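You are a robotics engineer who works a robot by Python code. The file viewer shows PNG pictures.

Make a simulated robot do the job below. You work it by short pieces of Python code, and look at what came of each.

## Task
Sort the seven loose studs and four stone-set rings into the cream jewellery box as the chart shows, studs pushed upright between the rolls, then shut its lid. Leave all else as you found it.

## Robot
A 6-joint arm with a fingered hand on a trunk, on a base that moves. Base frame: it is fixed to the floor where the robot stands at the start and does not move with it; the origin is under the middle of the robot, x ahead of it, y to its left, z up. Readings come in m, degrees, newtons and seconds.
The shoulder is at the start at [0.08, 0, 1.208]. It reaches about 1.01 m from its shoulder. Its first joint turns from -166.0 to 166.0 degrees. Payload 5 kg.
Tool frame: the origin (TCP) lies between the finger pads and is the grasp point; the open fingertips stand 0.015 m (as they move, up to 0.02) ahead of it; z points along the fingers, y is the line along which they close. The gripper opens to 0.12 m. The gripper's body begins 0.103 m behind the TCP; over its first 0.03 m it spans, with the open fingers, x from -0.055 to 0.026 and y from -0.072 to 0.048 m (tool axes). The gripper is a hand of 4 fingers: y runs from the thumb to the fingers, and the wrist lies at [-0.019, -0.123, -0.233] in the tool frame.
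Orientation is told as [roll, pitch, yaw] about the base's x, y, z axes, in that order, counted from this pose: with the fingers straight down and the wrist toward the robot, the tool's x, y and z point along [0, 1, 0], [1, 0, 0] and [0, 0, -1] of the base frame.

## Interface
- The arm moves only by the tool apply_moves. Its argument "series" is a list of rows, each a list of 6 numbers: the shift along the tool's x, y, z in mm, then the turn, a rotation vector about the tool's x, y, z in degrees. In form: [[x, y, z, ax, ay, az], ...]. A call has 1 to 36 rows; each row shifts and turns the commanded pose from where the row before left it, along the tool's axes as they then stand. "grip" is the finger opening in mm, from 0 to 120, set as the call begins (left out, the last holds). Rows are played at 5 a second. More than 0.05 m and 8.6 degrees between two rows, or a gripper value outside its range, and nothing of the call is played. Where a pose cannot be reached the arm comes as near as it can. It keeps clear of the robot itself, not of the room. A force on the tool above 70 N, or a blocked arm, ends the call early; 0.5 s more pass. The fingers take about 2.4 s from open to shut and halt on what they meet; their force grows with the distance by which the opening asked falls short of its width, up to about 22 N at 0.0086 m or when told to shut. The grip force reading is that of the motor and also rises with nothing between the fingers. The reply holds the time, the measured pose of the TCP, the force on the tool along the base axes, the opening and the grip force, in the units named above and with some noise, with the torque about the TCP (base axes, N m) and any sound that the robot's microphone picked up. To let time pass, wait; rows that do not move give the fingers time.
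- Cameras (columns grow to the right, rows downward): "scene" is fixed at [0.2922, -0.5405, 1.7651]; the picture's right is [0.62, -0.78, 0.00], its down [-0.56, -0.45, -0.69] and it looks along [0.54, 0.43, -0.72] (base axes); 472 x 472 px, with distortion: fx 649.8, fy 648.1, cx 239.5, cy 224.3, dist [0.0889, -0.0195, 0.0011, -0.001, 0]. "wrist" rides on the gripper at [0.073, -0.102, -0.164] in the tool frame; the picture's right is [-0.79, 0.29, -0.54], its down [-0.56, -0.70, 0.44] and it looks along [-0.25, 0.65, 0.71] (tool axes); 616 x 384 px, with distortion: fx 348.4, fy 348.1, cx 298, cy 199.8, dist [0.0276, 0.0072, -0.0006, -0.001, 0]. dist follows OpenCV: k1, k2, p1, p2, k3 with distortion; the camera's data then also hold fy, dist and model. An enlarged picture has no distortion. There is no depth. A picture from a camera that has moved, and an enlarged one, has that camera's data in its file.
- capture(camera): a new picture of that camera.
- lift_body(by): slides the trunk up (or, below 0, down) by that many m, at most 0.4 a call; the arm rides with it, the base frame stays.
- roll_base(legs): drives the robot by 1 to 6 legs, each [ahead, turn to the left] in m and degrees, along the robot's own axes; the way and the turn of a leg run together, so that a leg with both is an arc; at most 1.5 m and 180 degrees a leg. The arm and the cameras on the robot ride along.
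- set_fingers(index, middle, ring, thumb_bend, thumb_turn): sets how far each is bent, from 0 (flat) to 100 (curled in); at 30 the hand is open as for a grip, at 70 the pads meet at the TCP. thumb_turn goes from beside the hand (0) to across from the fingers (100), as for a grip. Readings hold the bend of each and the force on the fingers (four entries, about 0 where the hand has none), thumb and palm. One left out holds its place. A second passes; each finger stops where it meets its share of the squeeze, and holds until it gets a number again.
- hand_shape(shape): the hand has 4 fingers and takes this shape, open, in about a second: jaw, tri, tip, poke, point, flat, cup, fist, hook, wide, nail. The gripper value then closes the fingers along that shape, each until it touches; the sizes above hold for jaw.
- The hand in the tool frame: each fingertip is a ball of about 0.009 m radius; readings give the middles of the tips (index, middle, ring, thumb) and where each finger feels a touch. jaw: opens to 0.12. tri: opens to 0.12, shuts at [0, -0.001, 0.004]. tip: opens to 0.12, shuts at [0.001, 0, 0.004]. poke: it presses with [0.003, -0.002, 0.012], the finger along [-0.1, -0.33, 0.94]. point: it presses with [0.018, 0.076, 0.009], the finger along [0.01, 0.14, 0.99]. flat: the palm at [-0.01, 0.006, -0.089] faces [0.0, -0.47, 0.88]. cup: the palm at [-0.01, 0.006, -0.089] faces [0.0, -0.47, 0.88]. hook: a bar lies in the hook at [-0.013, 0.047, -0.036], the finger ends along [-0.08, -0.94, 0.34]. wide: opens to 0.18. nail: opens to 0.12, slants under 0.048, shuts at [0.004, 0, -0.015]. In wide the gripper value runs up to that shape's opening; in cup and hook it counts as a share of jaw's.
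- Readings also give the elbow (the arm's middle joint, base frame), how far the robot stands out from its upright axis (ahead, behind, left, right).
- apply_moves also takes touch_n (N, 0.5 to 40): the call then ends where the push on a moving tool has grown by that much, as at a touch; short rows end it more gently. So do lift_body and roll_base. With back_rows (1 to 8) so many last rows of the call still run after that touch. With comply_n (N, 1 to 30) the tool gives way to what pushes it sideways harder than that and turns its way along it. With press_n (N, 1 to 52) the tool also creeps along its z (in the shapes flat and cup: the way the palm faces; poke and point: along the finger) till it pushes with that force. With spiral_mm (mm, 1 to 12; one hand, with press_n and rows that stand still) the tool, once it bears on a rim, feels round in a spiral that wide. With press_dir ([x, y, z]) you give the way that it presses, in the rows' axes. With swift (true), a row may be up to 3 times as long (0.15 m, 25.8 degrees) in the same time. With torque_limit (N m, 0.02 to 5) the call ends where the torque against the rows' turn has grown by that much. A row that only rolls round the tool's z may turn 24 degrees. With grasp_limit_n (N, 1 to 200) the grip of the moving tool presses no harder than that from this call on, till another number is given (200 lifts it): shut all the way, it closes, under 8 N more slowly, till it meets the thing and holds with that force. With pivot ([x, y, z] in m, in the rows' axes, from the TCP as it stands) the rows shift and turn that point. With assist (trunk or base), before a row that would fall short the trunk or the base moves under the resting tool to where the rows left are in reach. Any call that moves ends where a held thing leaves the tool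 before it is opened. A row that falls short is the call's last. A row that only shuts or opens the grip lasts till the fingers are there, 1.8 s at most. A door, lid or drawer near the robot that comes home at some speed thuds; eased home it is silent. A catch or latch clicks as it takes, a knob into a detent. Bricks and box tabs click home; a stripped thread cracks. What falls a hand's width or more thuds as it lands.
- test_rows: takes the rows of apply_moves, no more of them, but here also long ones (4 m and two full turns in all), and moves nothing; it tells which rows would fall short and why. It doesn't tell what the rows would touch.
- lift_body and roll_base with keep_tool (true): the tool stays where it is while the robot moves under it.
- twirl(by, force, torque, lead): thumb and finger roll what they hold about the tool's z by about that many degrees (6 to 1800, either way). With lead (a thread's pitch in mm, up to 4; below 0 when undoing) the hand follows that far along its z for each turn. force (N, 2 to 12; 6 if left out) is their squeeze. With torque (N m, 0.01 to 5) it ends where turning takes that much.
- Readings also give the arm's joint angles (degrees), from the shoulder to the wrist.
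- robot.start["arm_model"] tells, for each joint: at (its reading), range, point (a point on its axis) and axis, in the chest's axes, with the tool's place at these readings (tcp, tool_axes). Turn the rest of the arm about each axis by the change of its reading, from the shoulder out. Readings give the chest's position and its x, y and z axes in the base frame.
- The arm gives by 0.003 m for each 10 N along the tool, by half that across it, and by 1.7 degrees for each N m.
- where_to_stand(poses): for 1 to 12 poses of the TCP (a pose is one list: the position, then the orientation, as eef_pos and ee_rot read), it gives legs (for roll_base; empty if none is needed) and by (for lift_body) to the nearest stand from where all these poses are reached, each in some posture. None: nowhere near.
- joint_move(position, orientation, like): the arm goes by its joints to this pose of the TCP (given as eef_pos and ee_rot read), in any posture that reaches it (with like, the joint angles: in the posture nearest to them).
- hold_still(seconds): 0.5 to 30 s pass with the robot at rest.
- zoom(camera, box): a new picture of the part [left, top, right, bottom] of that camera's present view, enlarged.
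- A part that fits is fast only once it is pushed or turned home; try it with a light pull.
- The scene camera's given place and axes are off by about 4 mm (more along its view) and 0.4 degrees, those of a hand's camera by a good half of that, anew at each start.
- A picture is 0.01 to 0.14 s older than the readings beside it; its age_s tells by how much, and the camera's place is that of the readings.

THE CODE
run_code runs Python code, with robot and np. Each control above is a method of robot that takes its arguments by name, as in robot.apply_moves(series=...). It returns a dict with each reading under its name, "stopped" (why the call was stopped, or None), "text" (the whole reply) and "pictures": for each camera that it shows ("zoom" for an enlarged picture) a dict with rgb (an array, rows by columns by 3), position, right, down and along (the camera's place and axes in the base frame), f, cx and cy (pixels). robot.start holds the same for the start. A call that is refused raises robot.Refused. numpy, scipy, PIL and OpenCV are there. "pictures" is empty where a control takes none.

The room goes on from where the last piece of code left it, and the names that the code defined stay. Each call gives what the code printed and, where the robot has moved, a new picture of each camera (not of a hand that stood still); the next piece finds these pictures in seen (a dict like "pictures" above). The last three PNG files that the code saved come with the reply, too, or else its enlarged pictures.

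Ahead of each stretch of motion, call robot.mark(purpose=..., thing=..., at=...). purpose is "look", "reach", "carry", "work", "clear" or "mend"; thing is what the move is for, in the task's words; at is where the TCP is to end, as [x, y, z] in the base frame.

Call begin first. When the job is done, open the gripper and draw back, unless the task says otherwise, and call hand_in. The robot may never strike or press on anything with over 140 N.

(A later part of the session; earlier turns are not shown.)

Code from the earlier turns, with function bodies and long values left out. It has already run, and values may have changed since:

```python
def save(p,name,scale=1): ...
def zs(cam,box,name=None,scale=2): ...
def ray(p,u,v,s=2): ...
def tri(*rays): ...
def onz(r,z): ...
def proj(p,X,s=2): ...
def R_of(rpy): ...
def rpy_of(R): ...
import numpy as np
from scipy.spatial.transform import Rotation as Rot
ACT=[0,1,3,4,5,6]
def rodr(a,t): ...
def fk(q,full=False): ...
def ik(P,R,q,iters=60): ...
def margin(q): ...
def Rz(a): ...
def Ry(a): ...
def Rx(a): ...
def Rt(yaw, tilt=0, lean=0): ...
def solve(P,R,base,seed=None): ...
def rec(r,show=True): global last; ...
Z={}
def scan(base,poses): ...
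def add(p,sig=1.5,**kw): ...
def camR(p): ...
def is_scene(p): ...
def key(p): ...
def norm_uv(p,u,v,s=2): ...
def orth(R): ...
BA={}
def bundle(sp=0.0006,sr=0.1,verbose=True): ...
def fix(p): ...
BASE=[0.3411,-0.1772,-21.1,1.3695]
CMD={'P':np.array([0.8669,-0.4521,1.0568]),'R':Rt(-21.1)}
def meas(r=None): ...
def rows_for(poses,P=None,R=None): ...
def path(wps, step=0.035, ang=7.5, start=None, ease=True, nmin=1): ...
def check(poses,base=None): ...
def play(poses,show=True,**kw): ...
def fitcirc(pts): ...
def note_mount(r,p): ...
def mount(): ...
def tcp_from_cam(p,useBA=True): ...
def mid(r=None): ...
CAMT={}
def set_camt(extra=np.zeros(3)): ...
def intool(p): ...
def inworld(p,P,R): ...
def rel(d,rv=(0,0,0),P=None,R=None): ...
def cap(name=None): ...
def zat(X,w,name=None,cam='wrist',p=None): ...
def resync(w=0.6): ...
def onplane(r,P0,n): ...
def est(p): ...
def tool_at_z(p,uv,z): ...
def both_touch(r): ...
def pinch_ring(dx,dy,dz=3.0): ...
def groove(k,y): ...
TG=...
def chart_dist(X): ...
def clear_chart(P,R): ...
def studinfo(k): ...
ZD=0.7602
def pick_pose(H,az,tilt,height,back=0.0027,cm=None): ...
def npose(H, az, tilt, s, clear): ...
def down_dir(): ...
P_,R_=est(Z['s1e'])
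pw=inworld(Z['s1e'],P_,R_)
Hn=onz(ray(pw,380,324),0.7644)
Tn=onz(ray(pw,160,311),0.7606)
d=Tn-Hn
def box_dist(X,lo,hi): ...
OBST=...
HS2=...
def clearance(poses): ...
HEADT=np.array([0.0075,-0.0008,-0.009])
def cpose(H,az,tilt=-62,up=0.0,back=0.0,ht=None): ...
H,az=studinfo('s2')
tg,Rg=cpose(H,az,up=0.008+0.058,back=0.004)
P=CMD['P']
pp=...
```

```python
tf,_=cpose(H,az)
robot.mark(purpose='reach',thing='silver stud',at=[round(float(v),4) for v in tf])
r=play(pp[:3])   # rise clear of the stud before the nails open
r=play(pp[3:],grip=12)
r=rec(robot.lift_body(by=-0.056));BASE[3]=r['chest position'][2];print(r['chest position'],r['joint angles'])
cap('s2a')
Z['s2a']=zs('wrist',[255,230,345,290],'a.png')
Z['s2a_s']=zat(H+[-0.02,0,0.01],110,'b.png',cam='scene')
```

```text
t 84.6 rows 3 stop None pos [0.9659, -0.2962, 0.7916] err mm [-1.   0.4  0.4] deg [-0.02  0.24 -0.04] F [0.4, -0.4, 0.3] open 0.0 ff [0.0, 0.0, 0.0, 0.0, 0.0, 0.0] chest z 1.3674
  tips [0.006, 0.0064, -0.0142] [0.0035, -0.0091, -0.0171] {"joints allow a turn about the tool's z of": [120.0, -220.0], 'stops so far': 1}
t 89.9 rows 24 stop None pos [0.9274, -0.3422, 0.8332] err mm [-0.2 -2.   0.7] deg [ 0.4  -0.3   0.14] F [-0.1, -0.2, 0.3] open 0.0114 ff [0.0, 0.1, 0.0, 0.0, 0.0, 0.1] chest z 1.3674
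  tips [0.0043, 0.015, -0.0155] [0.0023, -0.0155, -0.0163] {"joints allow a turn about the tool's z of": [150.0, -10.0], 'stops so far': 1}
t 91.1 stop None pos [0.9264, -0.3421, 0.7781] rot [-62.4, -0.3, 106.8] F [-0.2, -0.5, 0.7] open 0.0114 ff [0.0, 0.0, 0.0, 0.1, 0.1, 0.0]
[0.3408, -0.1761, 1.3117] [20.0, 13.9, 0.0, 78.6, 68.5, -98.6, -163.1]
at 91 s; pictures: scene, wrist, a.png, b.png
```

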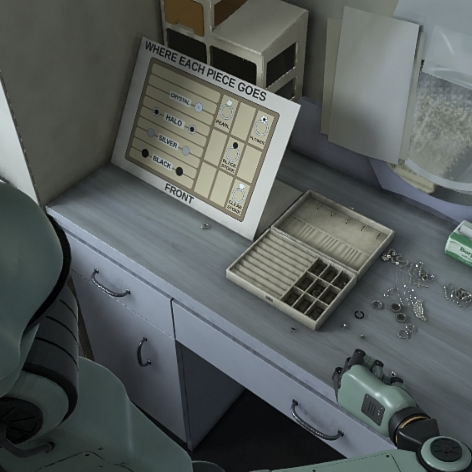

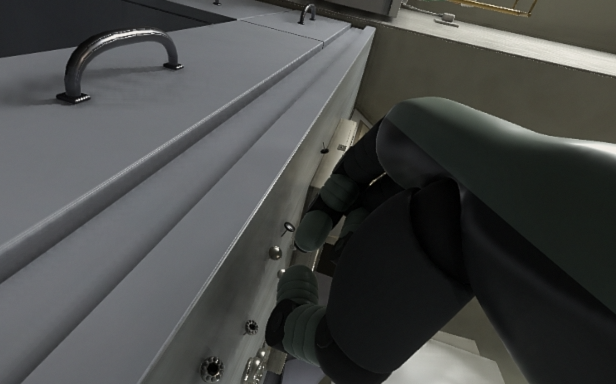

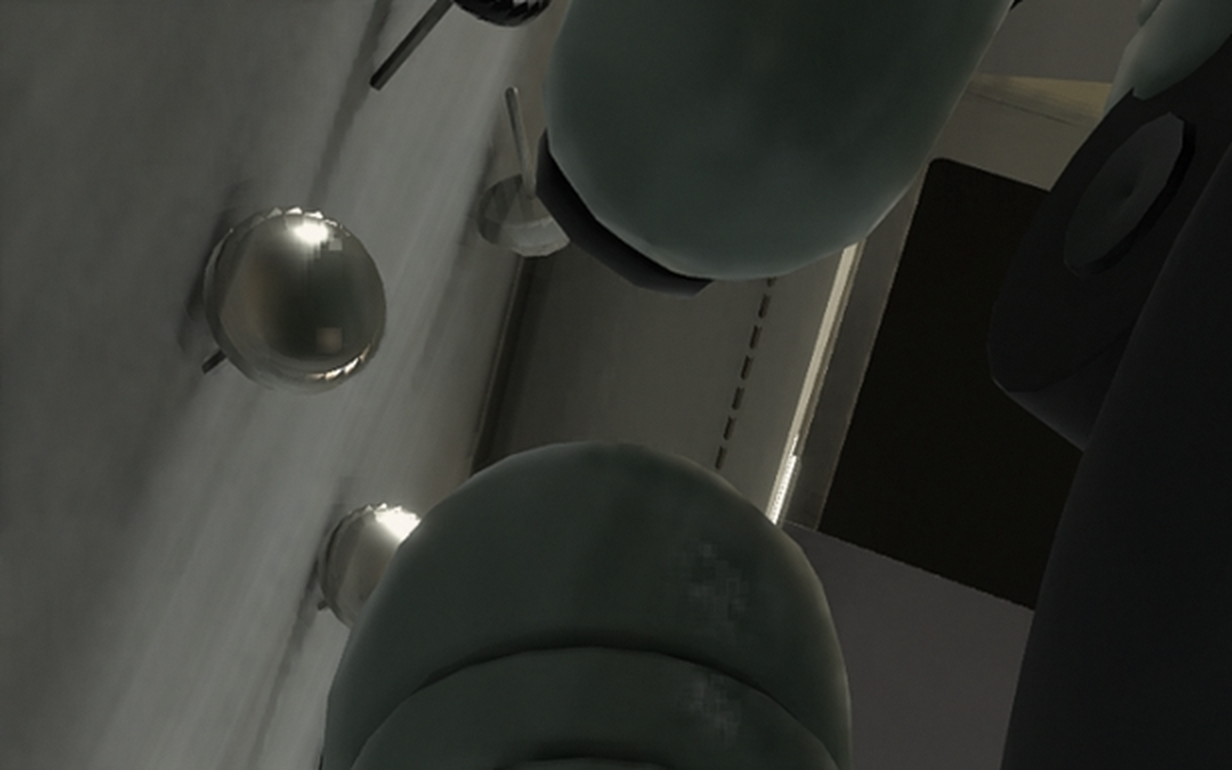

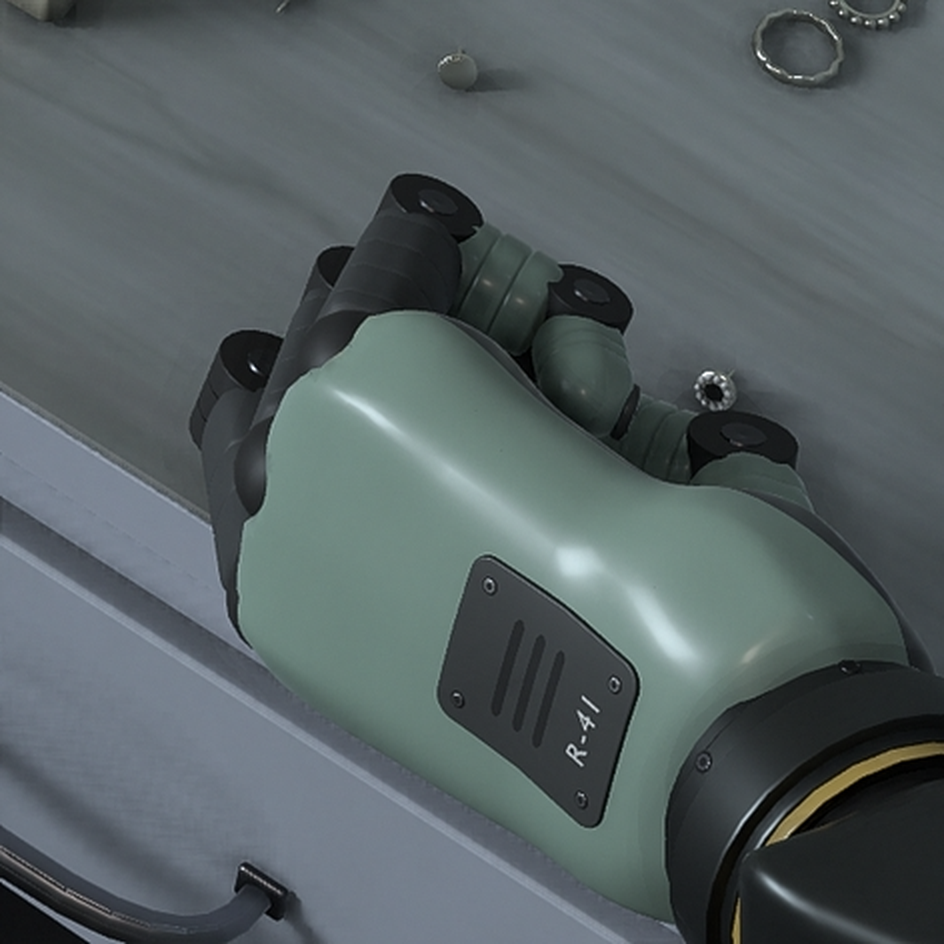

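```python
Z['s2a_1']=zs('wrist',[240,135,400,265],'a.png')
Z['s2a_2']=zs('wrist',[180,300,310,384],'b.png')
for z_ in ('s2a_1','s2a_2','s2a'):
    p=fix(Z[z_]);print(z_,{k:np.round(proj(p,BA['X'][k])) for k in ['s2','s2t','b2','b2t','b1','b1t','clasp','h1','h1t','h2','h2t','cr','crt']})
```

```text
s2a_1 {'s2': array([344., 708.]), 's2t': array([310., 744.]), 'b2': array([432., 551.]), 'b2t': array([383., 609.]), 'b1': array([642.,  98.]), 'b1t': array([635.,  48.]), 'clasp': array([747.,  74.]), 'h1': array([ 207., 1145.]), 'h1t': array([ 162., 1196.]), 'h2': array([ -26., 1394.]), 'h2t': array([ -78., 1438.]), 'cr': array([461., 664.]), 'crt': array([448., 608.])}
s2a_2 {'s2': array([ 881., -416.]), 's2t': array([ 827., -360.]), 'b2': array([1017., -662.]), 'b2t': array([ 942., -571.]), 'b1': array([ 1345., -1368.]), 'b1t': array([ 1335., -1447.]), 'clasp': array([ 1510., -1406.]), 'h1': array([666., 265.]), 'h1t': array([596., 346.]), 'h2': array([303., 654.]), 'h2t': array([222., 724.]), 'cr': array([1063., -485.]), 'crt': array([1043., -572.])}
s2a {'s2': array([282., 316.]), 's2t': array([207., 394.]), 'b2': array([472., -27.]), 'b2t': array([367., 101.]), 'b1': array([  927., -1008.]), 'b1t': array([  914., -1118.]), 'clasp': array([ 1156., -1060.]), 'h1': array([ -16., 1262.]), 'h1t': array([-113., 1375.]), 'h2': array([-520., 1802.]), 'h2t': array([-634., 1899.]), 'cr': array([535., 220.]), 'crt': array([507.,  99.])}
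at 91 s; pictures: a.png, b.png
```

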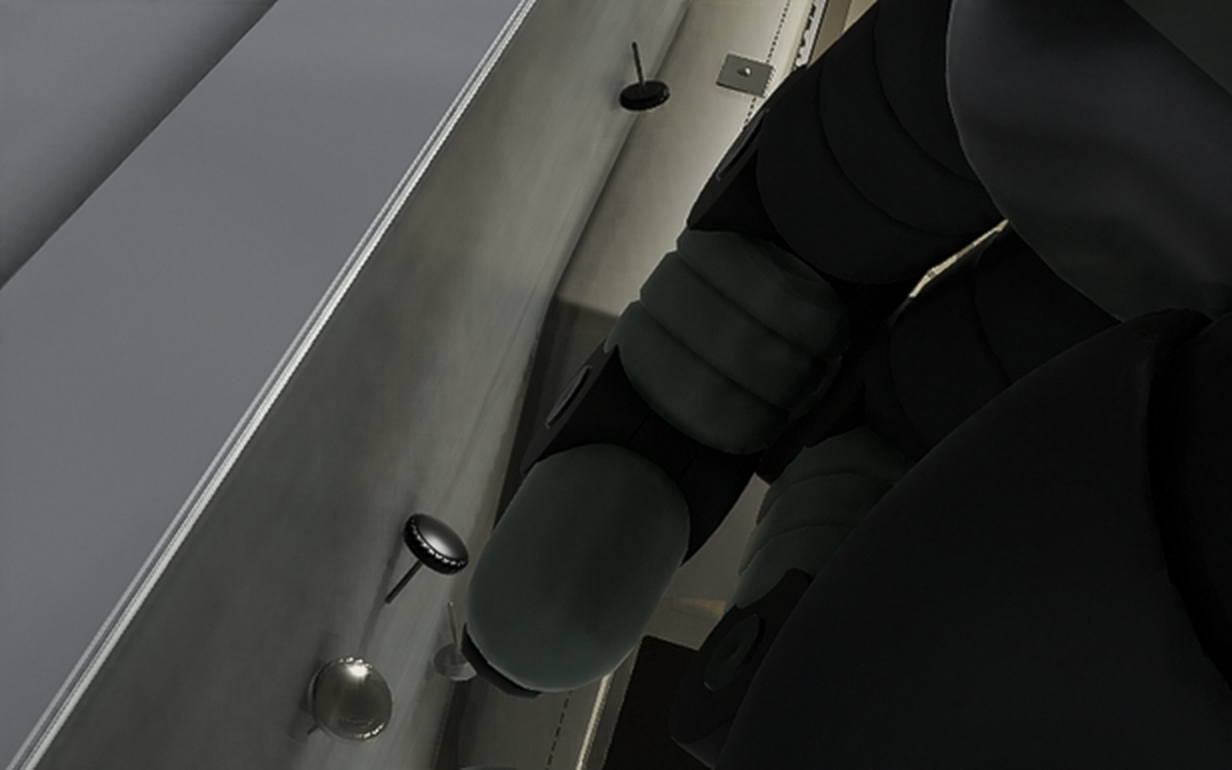

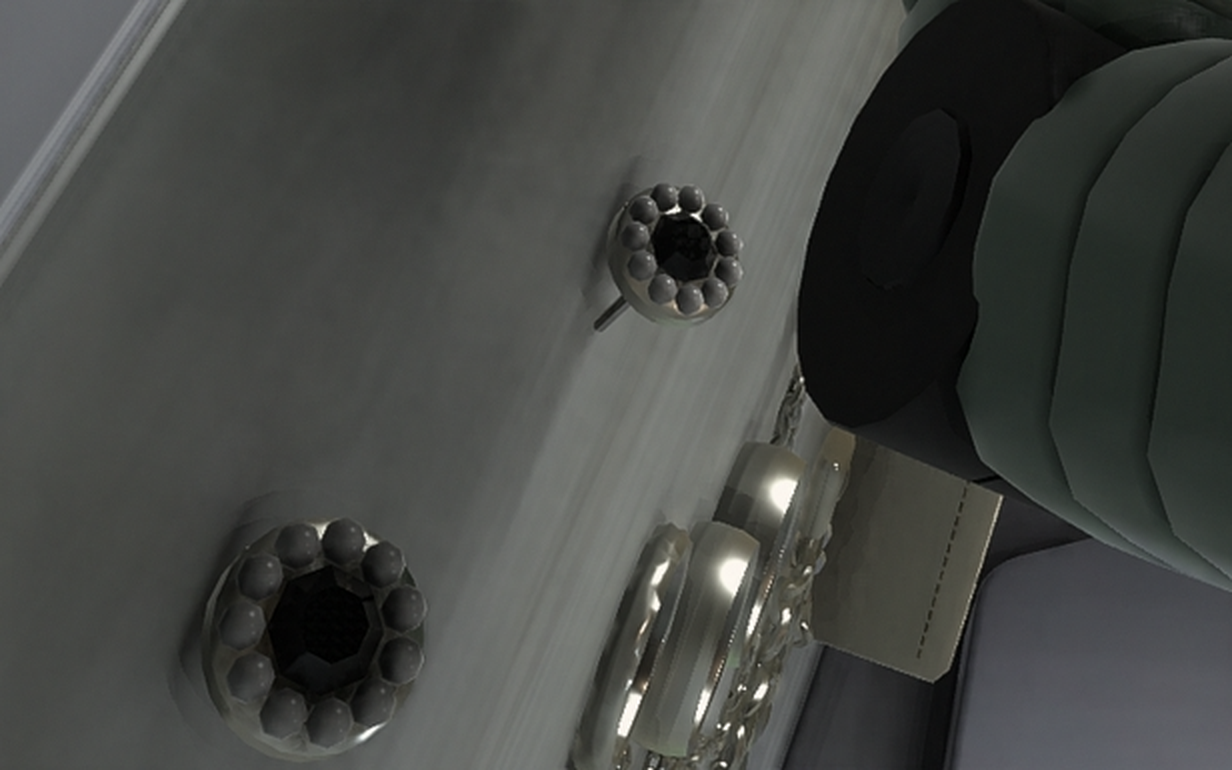

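```python
add(Z['s2a'],4,s2=(295,300),s2t=(204,370),b2t=(374,87),crt=(512,89),cr=(524,215))
add(Z['s2a_1'],2,b2=(436,544),b1=(645,95),b1t=(634,43),clasp=(745,71))
add(Z['s2a_2'],4,h1=(675,255),h1t=(596,328))
add(Z['s2a_2'],7,h2=(313,640))
bundle(verbose=False);set_camt();print(CAMT['t'],'view noise',BA['n'][key(Z['s2a'])])
Pc,Rc=tcp_from_cam(Z['s2a']);print(Pc,rpy_of(Rc),meas()[0])
for k in ['s2','s2t']: print(k,BA['X'][k],Rc.T@(BA['X'][k]-Pc))
def ball_fit(p,pts,z):
    c,rad=fitcirc(pts);return onz(ray(intool(p),*c),z),rad
print(ball_fit(Z['s2a'],[(548,90),(553,150),(597,218),(660,265),(740,278),(860,240),(915,180)],-0.0147))
print(ball_fit(Z['s2a'],[(335,680),(385,560),(450,490),(540,450),(600,443),(690,463),(760,510),(820,590)],-0.0163))
p=intool(Z['s2a'])
for uv in [(538,190),(572,240),(640,282),(692,294),(712,282)]: print('nail',onz(ray(p,*uv),-0.0058))
Xt=Rc.T@(BA['X']['s2']-Pc);print('size-based dist',0.0085/(184/2/p['f']),(Xt-CAMT['t'])@CAMT['R'][:,2])
```

```text
mount [-0.09  1.22  0.71 -0.2  -0.01 -0.03] +- [0.35 0.4  0.46 0.07 0.06 0.07]
scene [ 1.2  -4.82  6.34  0.6   0.37  0.09] +- [3.56 3.52 1.75 0.15 0.16 0.11]
rms 0.5175363752394919
[ 0.0728 -0.1012 -0.1636] view noise [-0.1614  0.5123 -0.0821 -0.0049  0.0296 -0.018 ]
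[ 0.9297 -0.3426  0.7778] [-62.3905  -0.3123 106.7478] [ 0.9264 -0.3421  0.7781]
s2 [ 0.9204 -0.3431  0.7645] [ 0.016   0.0021 -0.0019]
s2t [ 0.9286 -0.3405  0.7608] [0.0153 0.0022 0.0076]
(array([ 0.0048,  0.0161, -0.0147]), np.float64(196.55051685139694))
(array([ 0.0029, -0.0153, -0.0163]), np.float64(254.22382255070832))
nail [ 0.0085  0.0115 -0.0058]
nail [ 0.0061  0.0102 -0.0058]
nail [ 0.0023  0.0104 -0.0058]
nail [-0.0004  0.0114 -0.0058]
nail [-0.0011  0.0126 -0.0058]
size-based dist 0.20678097826086958 0.19743100460579438
at 91 s; pictures: none, as the robot has not moved
```

```python
CMD['P'],CMD['R']=Pc,Rc
HEADT=np.array([0.0075,-0.0003,-0.009])
Hs=BA['X']['s2'];tg=Hs+[0,0,0.0008]-Rc@HEADT
pp=[(Pc+(tg-Pc)*f,Rc) for f in (0.45,0.8,1.0,1.0)]
r=play(pp);cap('s2b')
Z['s2b']=zs('wrist',[255,230,345,290],'a.png')
Z['s2b_1']=zs('wrist',[240,135,400,265],'b.png')
Z['s2b_2']=zs('wrist',[180,300,310,384],'c.png')
```

```text
t 92.0 rows 4 stop None pos [0.9274, -0.3403, 0.7671] err mm [-3.9 -0.8 -0.7] deg [-0.01 -0.01  0.05] F [-0.1, 0.7, 0.1] open 0.0114 ff [0.1, 0.0, 0.0, 0.0, 0.0, 0.0] chest z 1.3116
  tips [0.0043, 0.015, -0.0155] [0.0023, -0.0155, -0.0163] {"joints allow a turn about the tool's z of": [150.0, -10.0], 'stops so far': 1}
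at 92 s; pictures: scene, wrist, a.png, b.png, c.png
```

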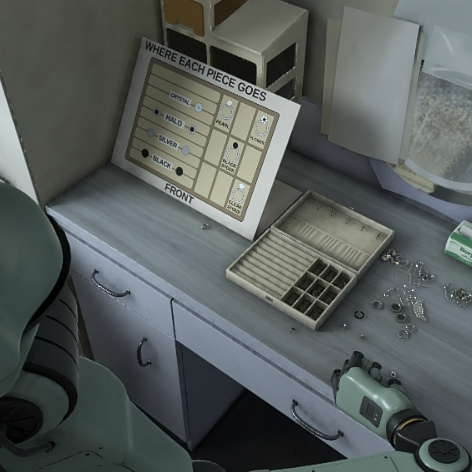

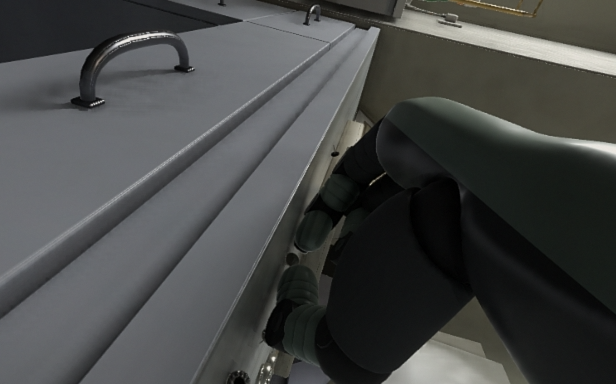

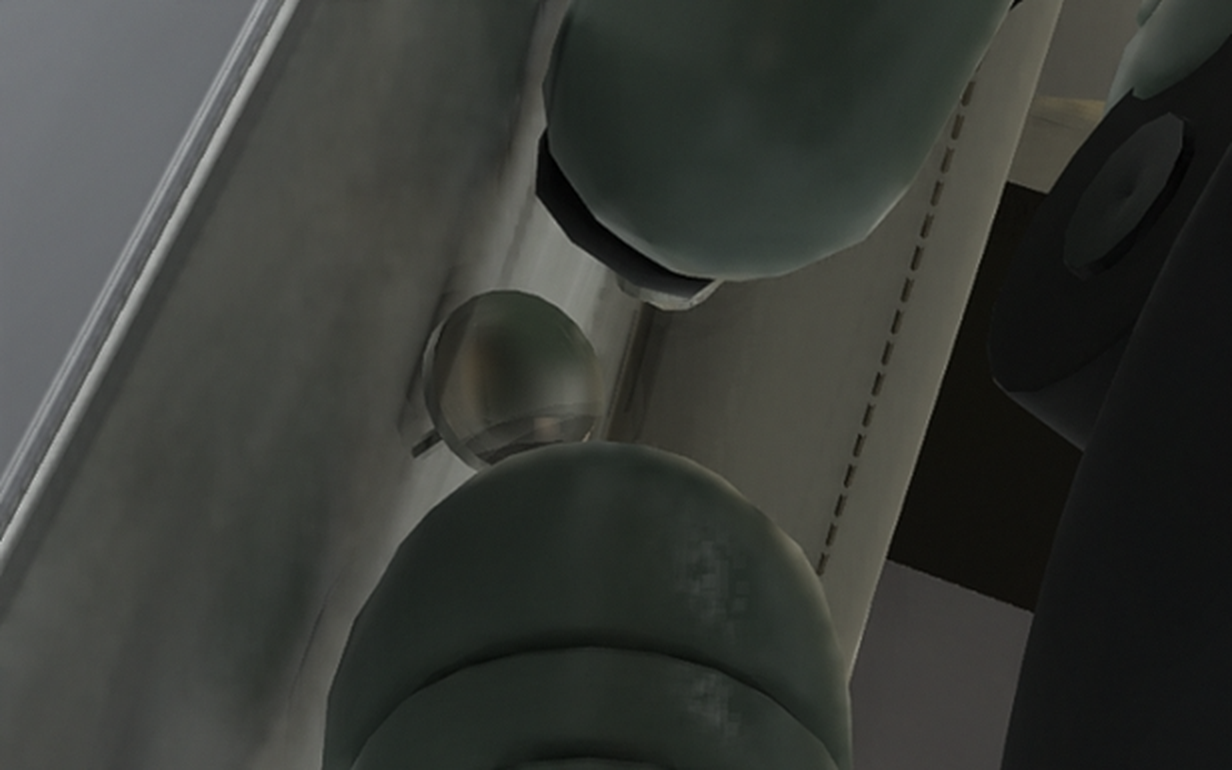

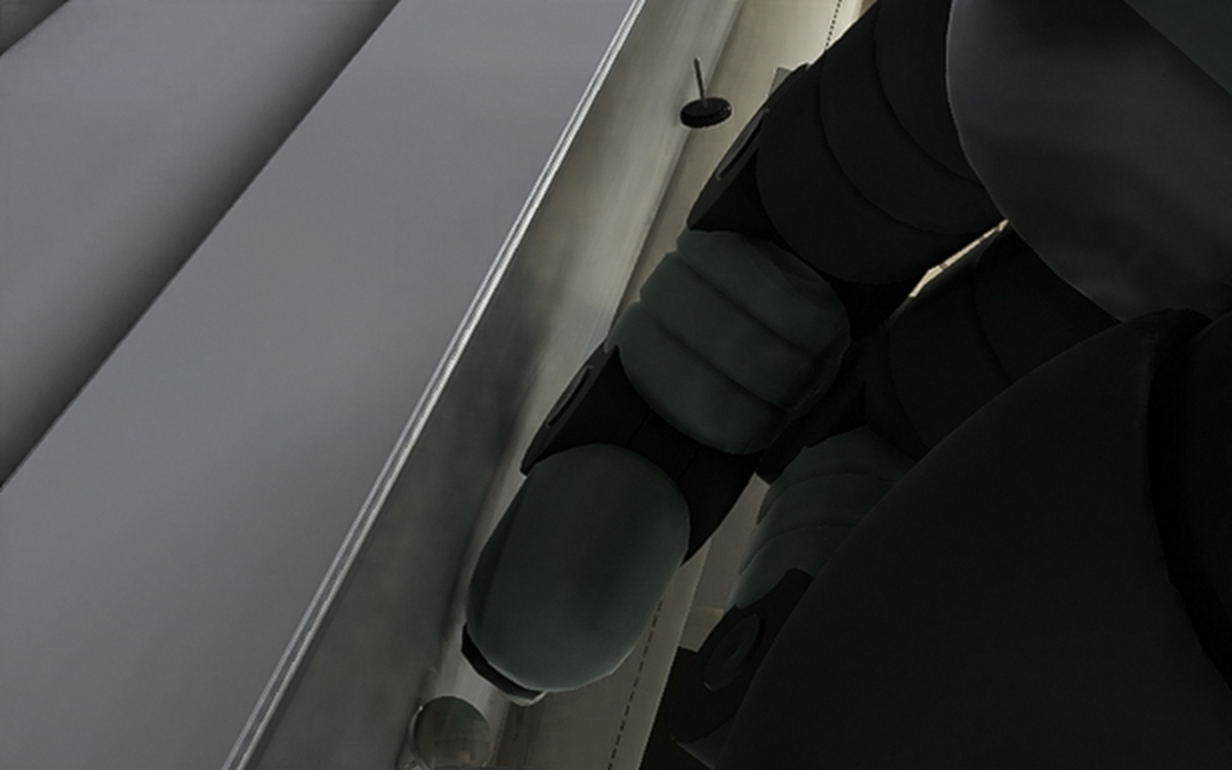

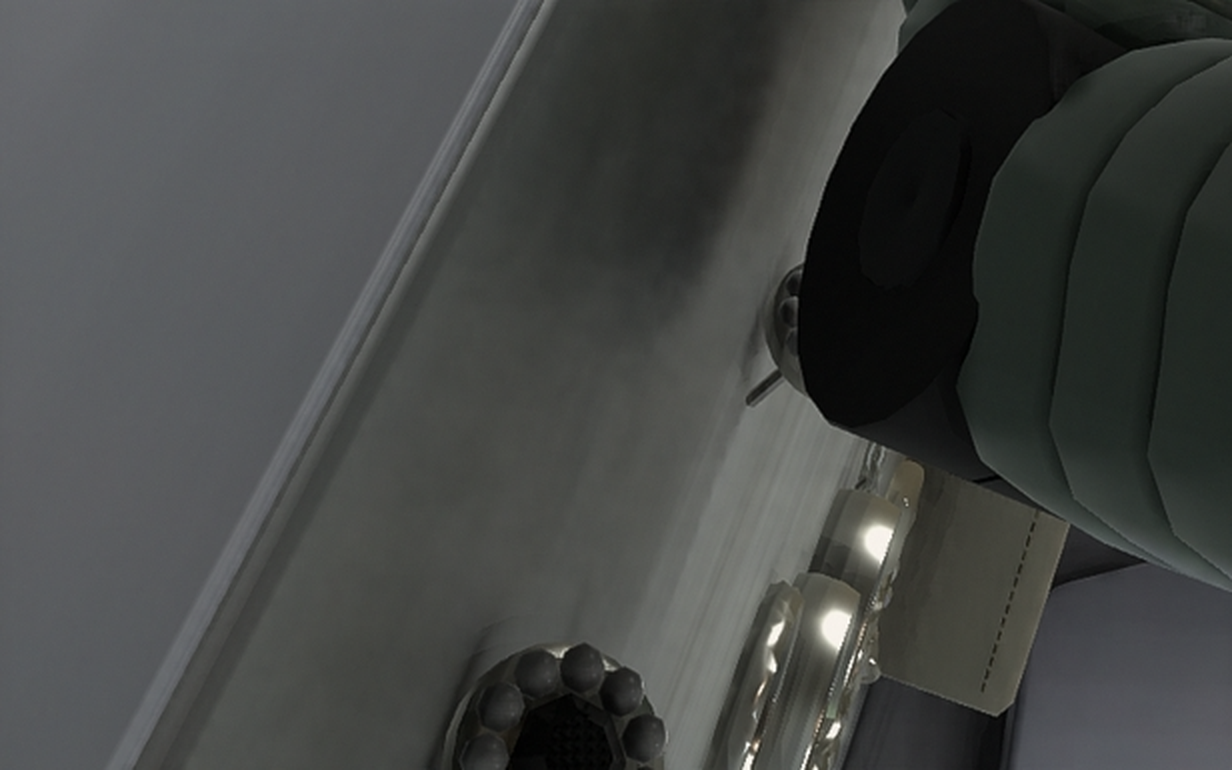

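```python
add(Z['s2b'],4,s2=(513,384),s2t=(413,455))
add(Z['s2b_1'],2,b1=(706,113),b1t=(696,59))
add(Z['s2b_2'],4,h1t=(748,403))
bundle(verbose=False);set_camt();print(CAMT['t'],'view noise',BA['n'][key(Z['s2b'])])
Pc,Rc=tcp_from_cam(Z['s2b']);print(Pc,rpy_of(Rc),meas()[0])
for k in ['s2','s2t']: print(k,BA['X'][k],Rc.T@(BA['X'][k]-Pc))
print('index ball height',(Pc+Rc@[0.0048,0.016,-0.0147])[2]-ZD)
```

```text
mount [-0.14  1.14  0.68 -0.21 -0.02 -0.03] +- [0.34 0.39 0.45 0.07 0.06 0.07]
scene [ 1.14 -5.03  6.43  0.59  0.37  0.09] +- [3.55 3.52 1.75 0.15 0.16 0.11]
rms 0.5140442828308797
[ 0.0728 -0.1012 -0.1636] view noise [-1.0423  0.2016  0.1053 -0.058  -0.0918  0.02  ]
[ 0.9305 -0.3406  0.7675] [-62.3876  -0.2759 106.8265] [ 0.9274 -0.3403  0.7671]
s2 [ 0.9203 -0.3431  0.7647] [ 0.0074  0.0006 -0.008 ]
s2t [ 0.9285 -0.3404  0.7609] [0.0067 0.0007 0.0015]
index ball height 0.009948833368340959
at 92 s; pictures: none, as the robot has not moved
```

```python
CMD['P'],CMD['R']=Pc,Rc
a=rel([0.3,0.8,1.1])
r=play([a,a])
r=play([a]*6,grip=0,grasp_limit_n=4)
Z['s2c']=zs('wrist',[255,230,345,290],'a.png')
```

```text
t 92.6 rows 2 stop None pos [0.9295, -0.3377, 0.7654] err mm [-1.5  1.9 -1.3] deg [-0.03  0.19 -0.03] F [0.1, -0.2, 0.1] open 0.0115 ff [0.2, 0.0, 0.0, 0.1, 0.0, 0.0] chest z 1.3117
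  tips [0.0043, 0.015, -0.0155] [0.0023, -0.0155, -0.0163] {'touch': [[0.012, 0.0154, -0.0105], None, None, None], "joints allow a turn about the tool's z of": [150.0, -10.0], 'stops so far': 1}
t 94.3 rows 6 stop None pos [0.9298, -0.3391, 0.7671] err mm [-1.2  0.5  0.4] deg [-0.03  0.19 -0.03] F [-0.1, -0.2, 3.2] open 0.0 ff [7.6, 0.0, 0.0, 0.1, 3.8, 0.1] chest z 1.3117
  tips [0.006, 0.009, -0.0141] [0.0029, -0.0112, -0.0157] {'mean force': [-0.09, 0.65, 2.15], 'touch': [[0.0081, 0.0041, -0.0058], None, None, [0.0042, -0.0047, -0.0076]], "joints allow a turn about the tool's z of": [150.0, -10.0], 'stops so far': 1}
at 94 s; pictures: scene, wrist, a.png
```

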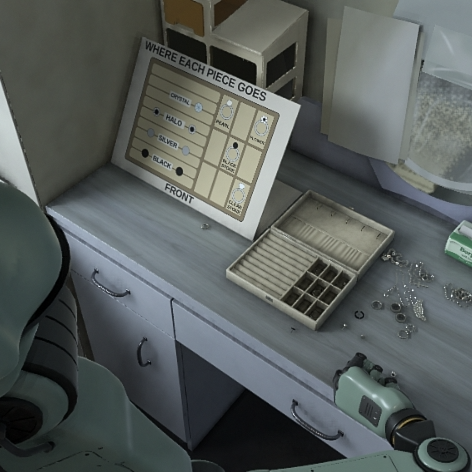

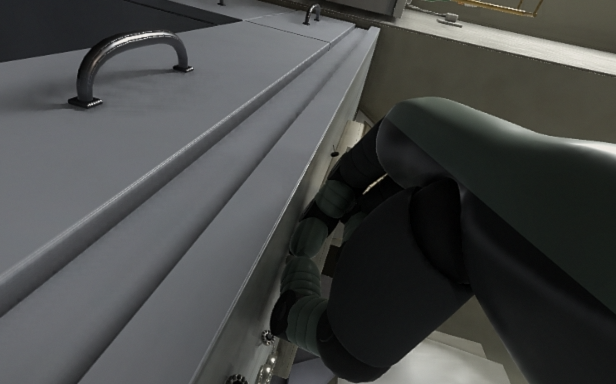

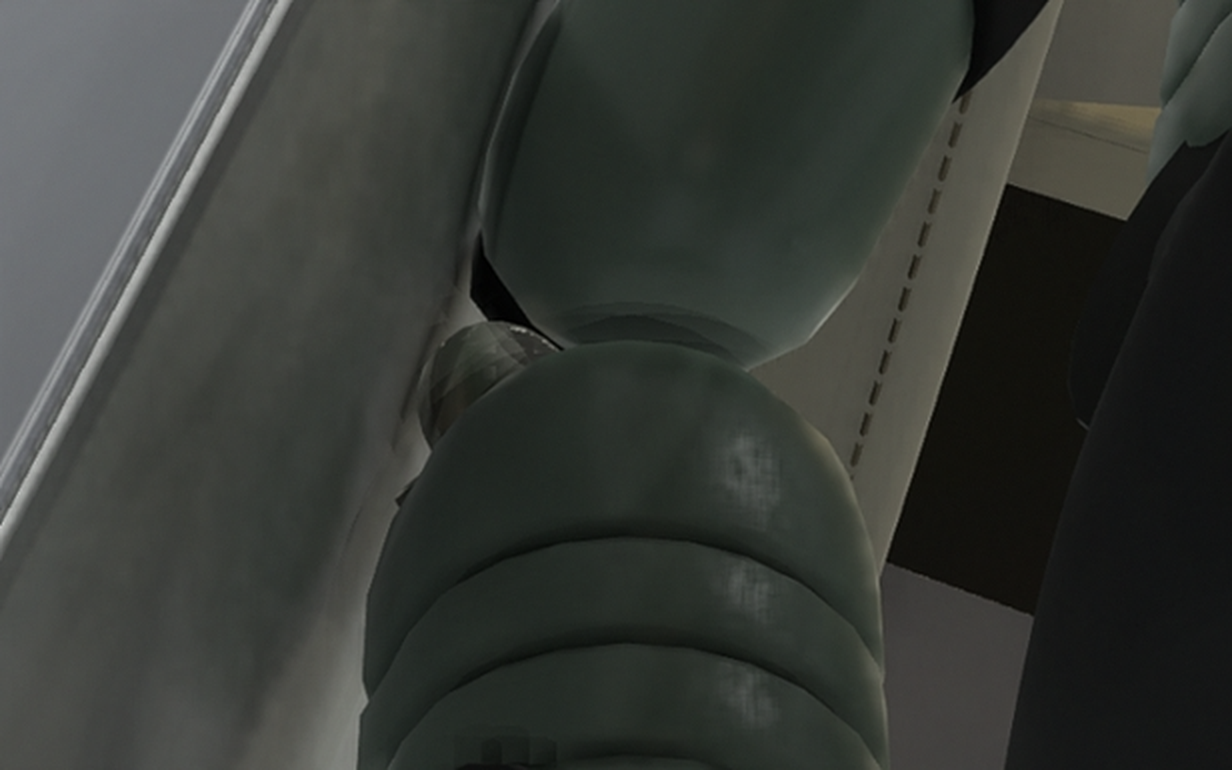

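```python
robot.mark(purpose='carry',thing='silver stud',at=[1.0,-0.095,0.776])
P=CMD['P'].copy()
r=play([(P+[0,0,dz],CMD['R']) for dz in (0.003,0.009,0.017,0.026)]);cap('s2d')
Z['s2d']=zs('wrist',[255,230,345,290],'a.png')
Z['s2d_s']=zat(CMD['P'],60,'b.png',cam='scene')
```

```text
t 95.5 rows 4 stop None pos [0.9293, -0.3379, 0.7915] err mm [-1.7  1.7 -1.2] deg [-0.03  0.19 -0.03] F [-0.2, 0.5, 0.0] open 0.0 ff [3.9, 0.0, 0.2, 0.0, 3.4, 0.0] chest z 1.3116
  tips [0.0046, 0.0089, -0.0137] [0.0029, -0.0112, -0.0157] {'touch': [[0.0053, 0.0034, -0.0068], None, None, [0.0047, -0.0058, -0.0063]], "joints allow a turn about the tool's z of": [140.0, -20.0], 'stops so far': 1}
at 96 s; pictures: scene, wrist, a.png, b.png
```

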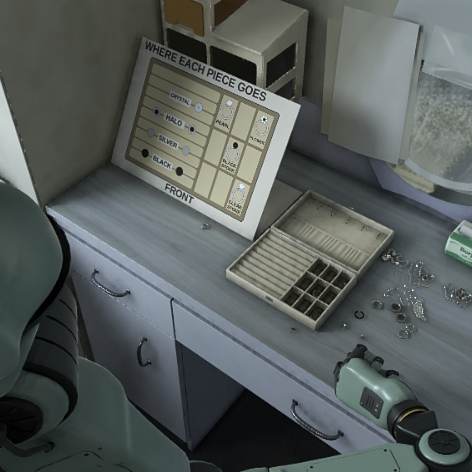

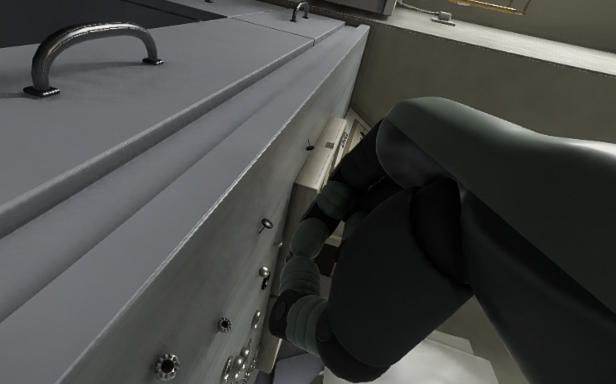

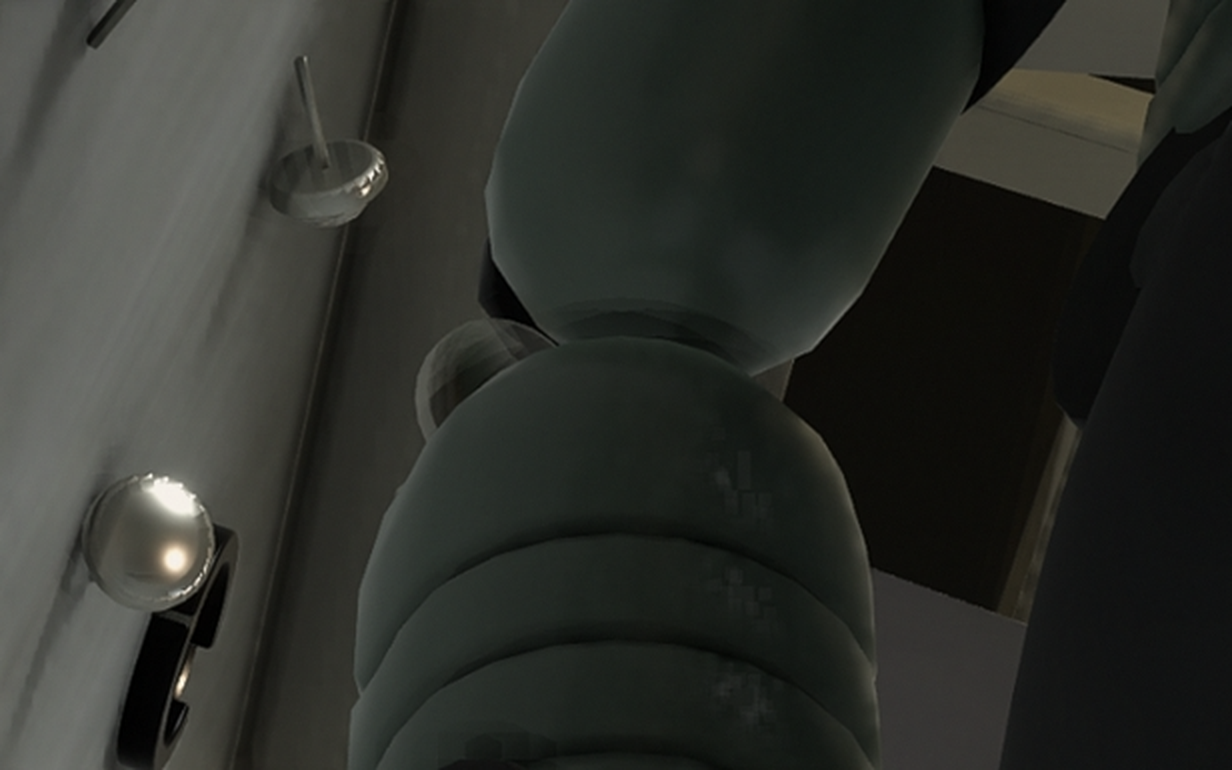

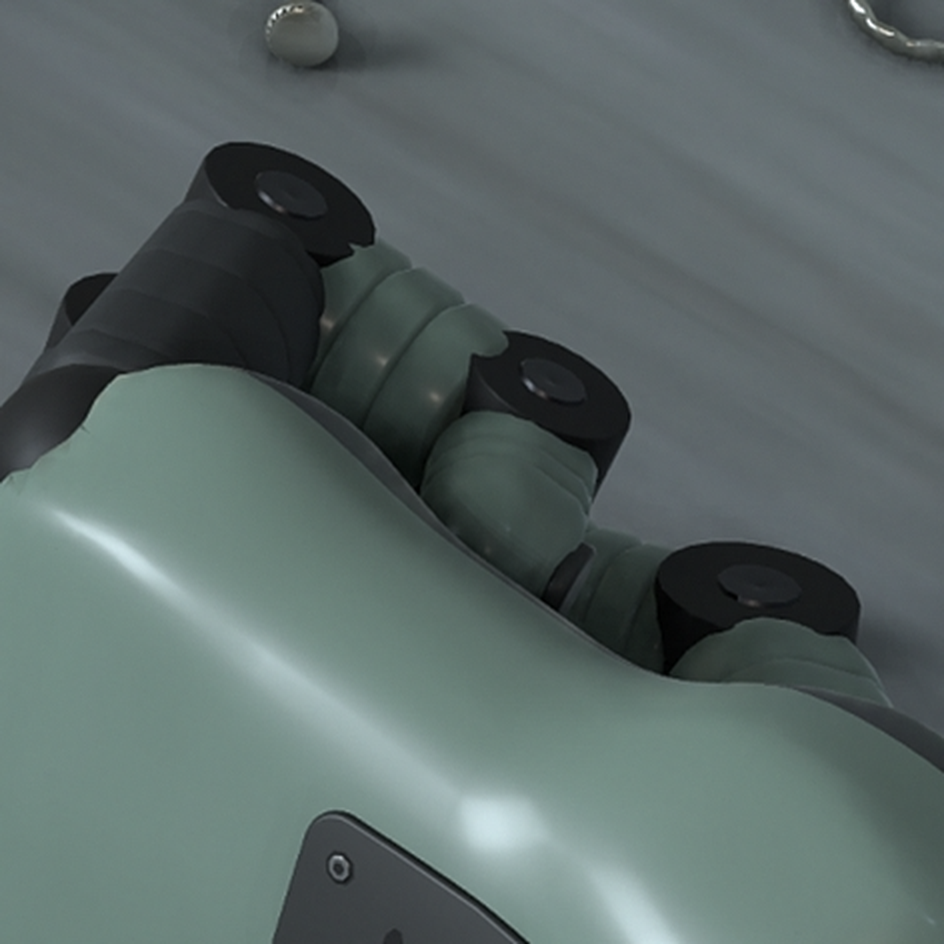

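```python
def stud_in_hand(p,huv,tuv,zh=-0.0072,L=0.0094):
    q=intool(p);Hh=onz(ray(q,*huv),zh)
    o,d=ray(q,*tuv);t0=(Hh-o)@d;perp=np.linalg.norm(o+d*t0-Hh);Tt=o+d*(t0+np.sqrt(max(L*L-perp*perp,0)))
    return Hh,Tt,(Tt-Hh)/np.linalg.norm(Tt-Hh)
print('before',stud_in_hand(Z['s2b'],(513,384),(413,455),-0.008))
Hh,Tt,ax=stud_in_hand(Z['s2d'],(505,410),(403,496));print(Hh,Tt,ax)
def upright(yaw,ax):
    R=Rt(yaw);v=R@ax;w=np.cross(v,[0,0,-1.]);s=np.linalg.norm(w)
    return Rot.from_rotvec(w/max(s,1e-9)*np.arctan2(s,-v[2])).as_matrix()@R
resync()
k,y=TG['g3R'];G=np.array([groove(k,y),y,0.7815])
Rg=upright(80,ax);print(rpy_of(Rg))
tg=G+[0,0,0.005]-Rg@Tt
pp=path([(np.array([0.945,-0.29,0.808]),Rt(100,-46)),(np.array([0.99,-0.14,0.812]),Rt(84,-10)),(tg+[0,0,0.008],Rg),(tg,Rg)],step=0.033,ang=7)
print(len(pp),check(pp),clearance(pp),tg)
r=play(pp);cap('s2e')
Z['s2e']=zs('wrist',[255,230,345,290],'a.png')
Z['s2e_l']=zs('wrist',[60,100,420,384],'b.png')
Z['s2e_s']=zat(G,50,'c.png',cam='scene')
```

```text
before (array([ 0.0073,  0.0005, -0.008 ]), array([0.0068, 0.0006, 0.0014]), array([-0.0608,  0.0091,  0.9981]))
[ 0.0069 -0.0003 -0.0072] [ 0.0062 -0.001   0.0021] [-0.0772 -0.074   0.9943]
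[ 4.4397 -4.2433 79.8354]
11 ('margin 17, max step 12', array([-18.,  34.,  65.,  42., -95., -76.])) [(('tb', 'box'), np.float64(7.4)), (('ib', 'box'), np.float64(8.4)), (('tip', 'box'), np.float64(11.0)), (('idip', 'box'), np.float64(20.5)), (('mpip', 'box'), np.float64(28.3)), (('ib', 'desk'), np.float64(31.6))] [ 1.0039 -0.095   0.7882]
t 98.2 rows 11 stop None pos [1.004, -0.0952, 0.7863] err mm [ 0.1 -0.2 -1.9] deg [-0.33  0.12  0.27] F [-0.1, -0.6, -0.9] open 0.0 ff [3.3, 0.0, 0.0, 0.0, 3.2, 0.0] chest z 1.3117
  tips [0.0046, 0.0089, -0.0137] [0.0029, -0.0112, -0.0157] {'touch': [[0.0055, 0.002, -0.0064], None, None, [0.0049, -0.0049, -0.0078]], "joints allow a turn about the tool's z of": [200.0, -40.0], 'stops so far': 1}
at 98 s; pictures: scene, wrist, a.png, b.png, c.png
```

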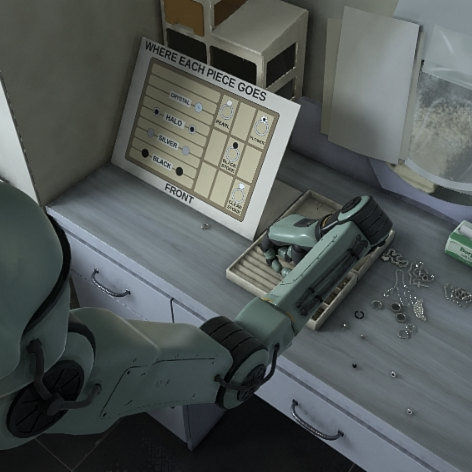

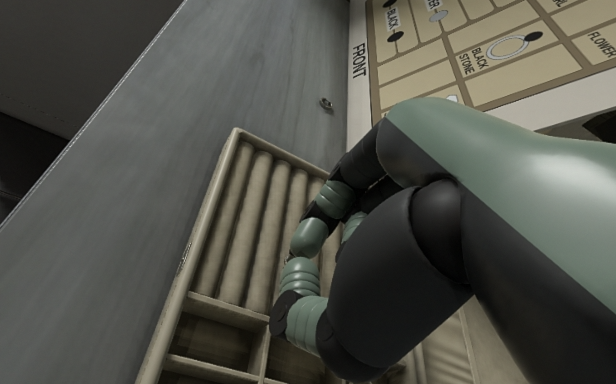

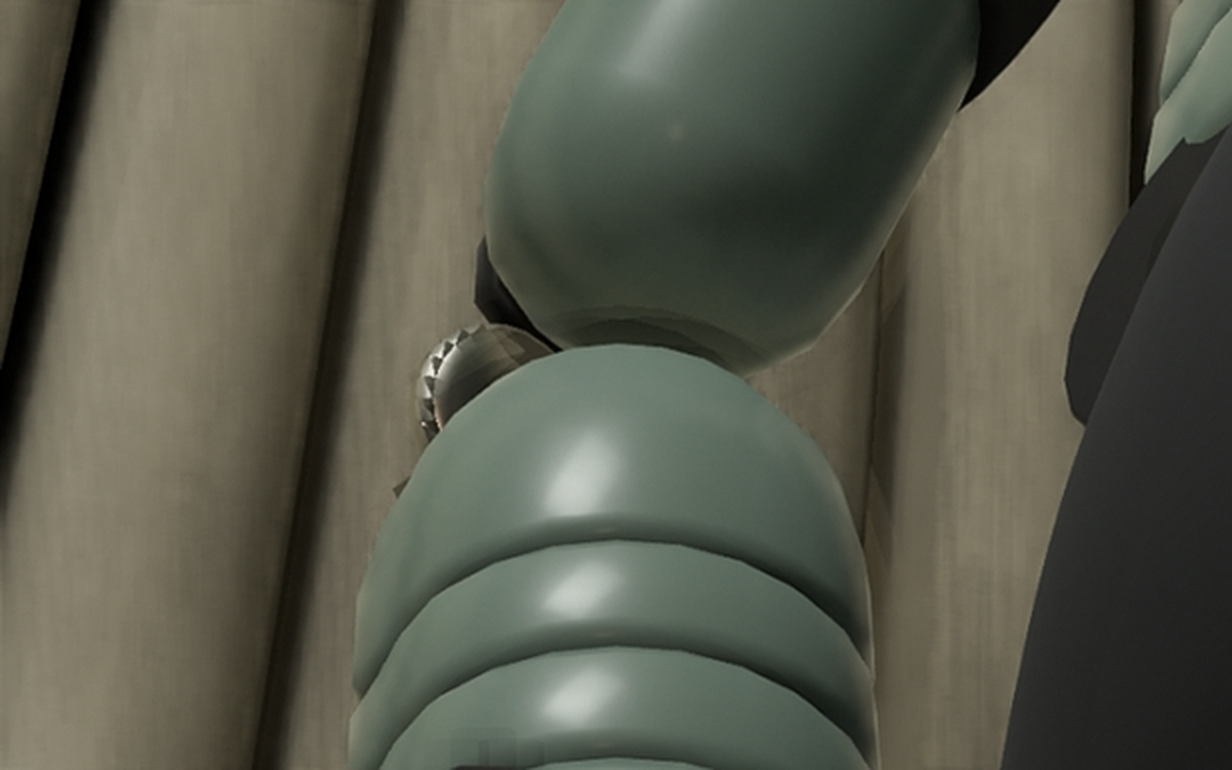

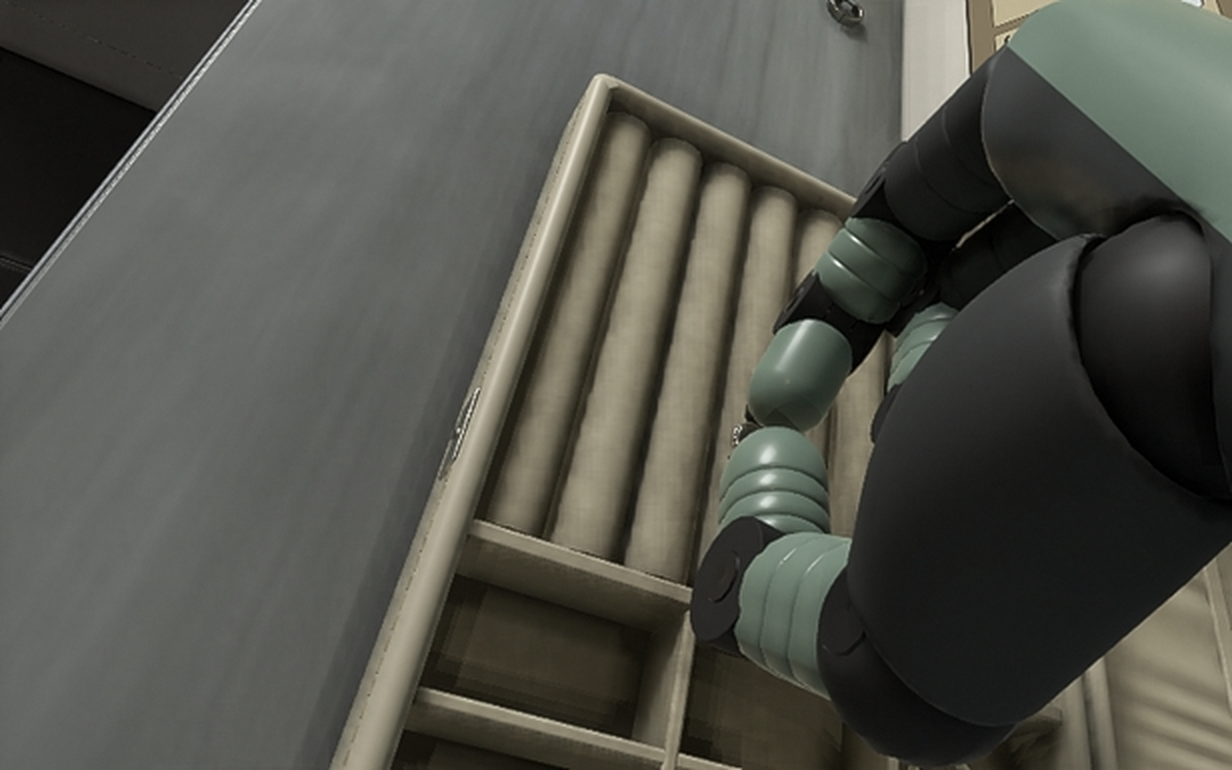

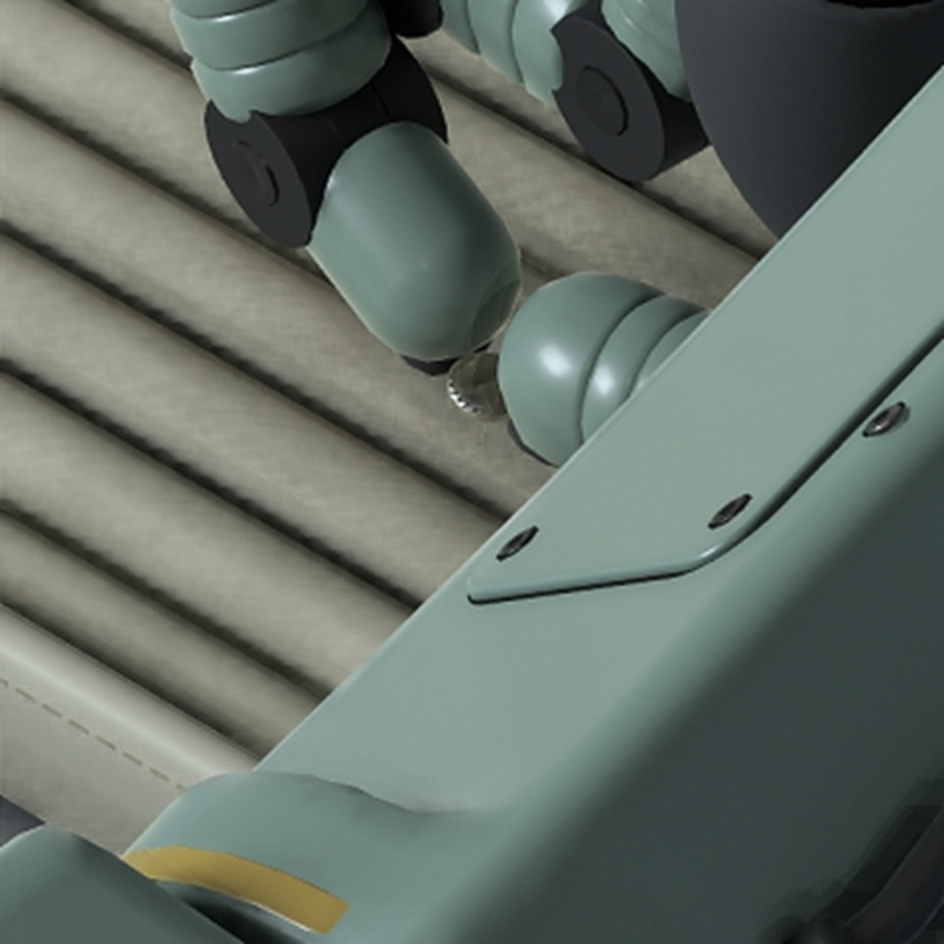

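```python
add(Z['s2e_l'],2,divfront=(472,527),x21=(672,762),FLtop_in=(610,84),clasp=(458,433))
bundle(verbose=False);set_camt();print('view noise',BA['n'][key(Z['s2e'])])
Pc,Rc=tcp_from_cam(Z['s2e']);print(Pc,rpy_of(Rc),meas()[0])
pw=fix(Z['s2e']);ps=fix(Z['s2e_s'])
Hw,e=tri(ray(pw,505,413),ray(ps,481,386));print('head',Hw,e,Rc.T@(Hw-Pc))
Tw,e=tri(ray(pw,400,494),ray(ps,481,446));print('tip',Tw,e,Rc.T@(Tw-Pc),(Tw-Hw)/np.linalg.norm(Tw-Hw),np.linalg.norm(Tw-Hw))
Hh,Tt,ax=stud_in_hand(Z['s2e'],(505,413),(400,494));print('by hand model',Pc+Rc@Hh,Pc+Rc@Tt)
def roll_from_tangent(p,uv,zc=0.774,rad=0.0075,side=1):
    # ray grazing the far side of a roll; returns the roll's centre x and y there
    o,d=ray(p,*uv);dn=np.array([d[0],d[2]]);dn/=np.linalg.norm(dn);nrm=np.array([-dn[1],dn[0]])*side
    t=(zc+rad*nrm[1]-o[2])/d[2];X=o+d*t;return np.array([X[0]-rad*nrm[0],X[1]])
for uv in [(370,5),(312,385),(254,765),(76,5),(3,350)]:
    c=roll_from_tangent(pw,uv);print('groove x',c[0]+0.00765,'y',c[1],'model g3,g2',groove(3,c[1]),groove(2,c[1]))
```

```text
mount [-0.21  1.16  0.89 -0.21 -0.01 -0.01] +- [0.34 0.38 0.44 0.07 0.06 0.07]
scene [ 1.14 -4.85  6.74  0.6   0.38  0.1 ] +- [3.55 3.51 1.71 0.15 0.16 0.11]
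rms 0.528158489576839
view noise [-0.6833 -0.4532  0.5274  0.0107 -0.0143  0.074 ]
[ 1.0044 -0.0948  0.7866] [ 4.4053 -3.7978 80.0651] [ 1.004  -0.0952  0.7863]
head [ 0.9987 -0.0937  0.7926] [0.15, 0.15] [ 0.0063  0.0005 -0.0055]
tip [ 0.9976 -0.0949  0.785 ] [0.26, 0.26] [ 0.0066 -0.0014  0.0021] [-0.1387 -0.1499 -0.9789] 0.007772807136243678
by hand model [ 0.998  -0.0947  0.7942] [ 0.9978 -0.0946  0.7848]
groove x 0.9962804849267456 y -0.06382702195087187 model g3,g2 0.9971652453480447 0.9818652453480448
groove x 0.9967219935364335 y -0.08584865187019047 model g3,g2 0.9974140897661331 0.9821140897661331
groove x 0.9971110377939549 y -0.10525180029214956 model g3,g2 0.9976333453433012 0.9823333453433012
groove x 0.9811784616423246 y -0.07039907628981658 model g3,g2 0.9972395095620749 0.9819395095620749
groove x 0.9814565953790835 y -0.08978311806899601 model g3,g2 0.9974585492341795 0.9821585492341796
at 98 s; pictures: none, as the robot has not moved
```

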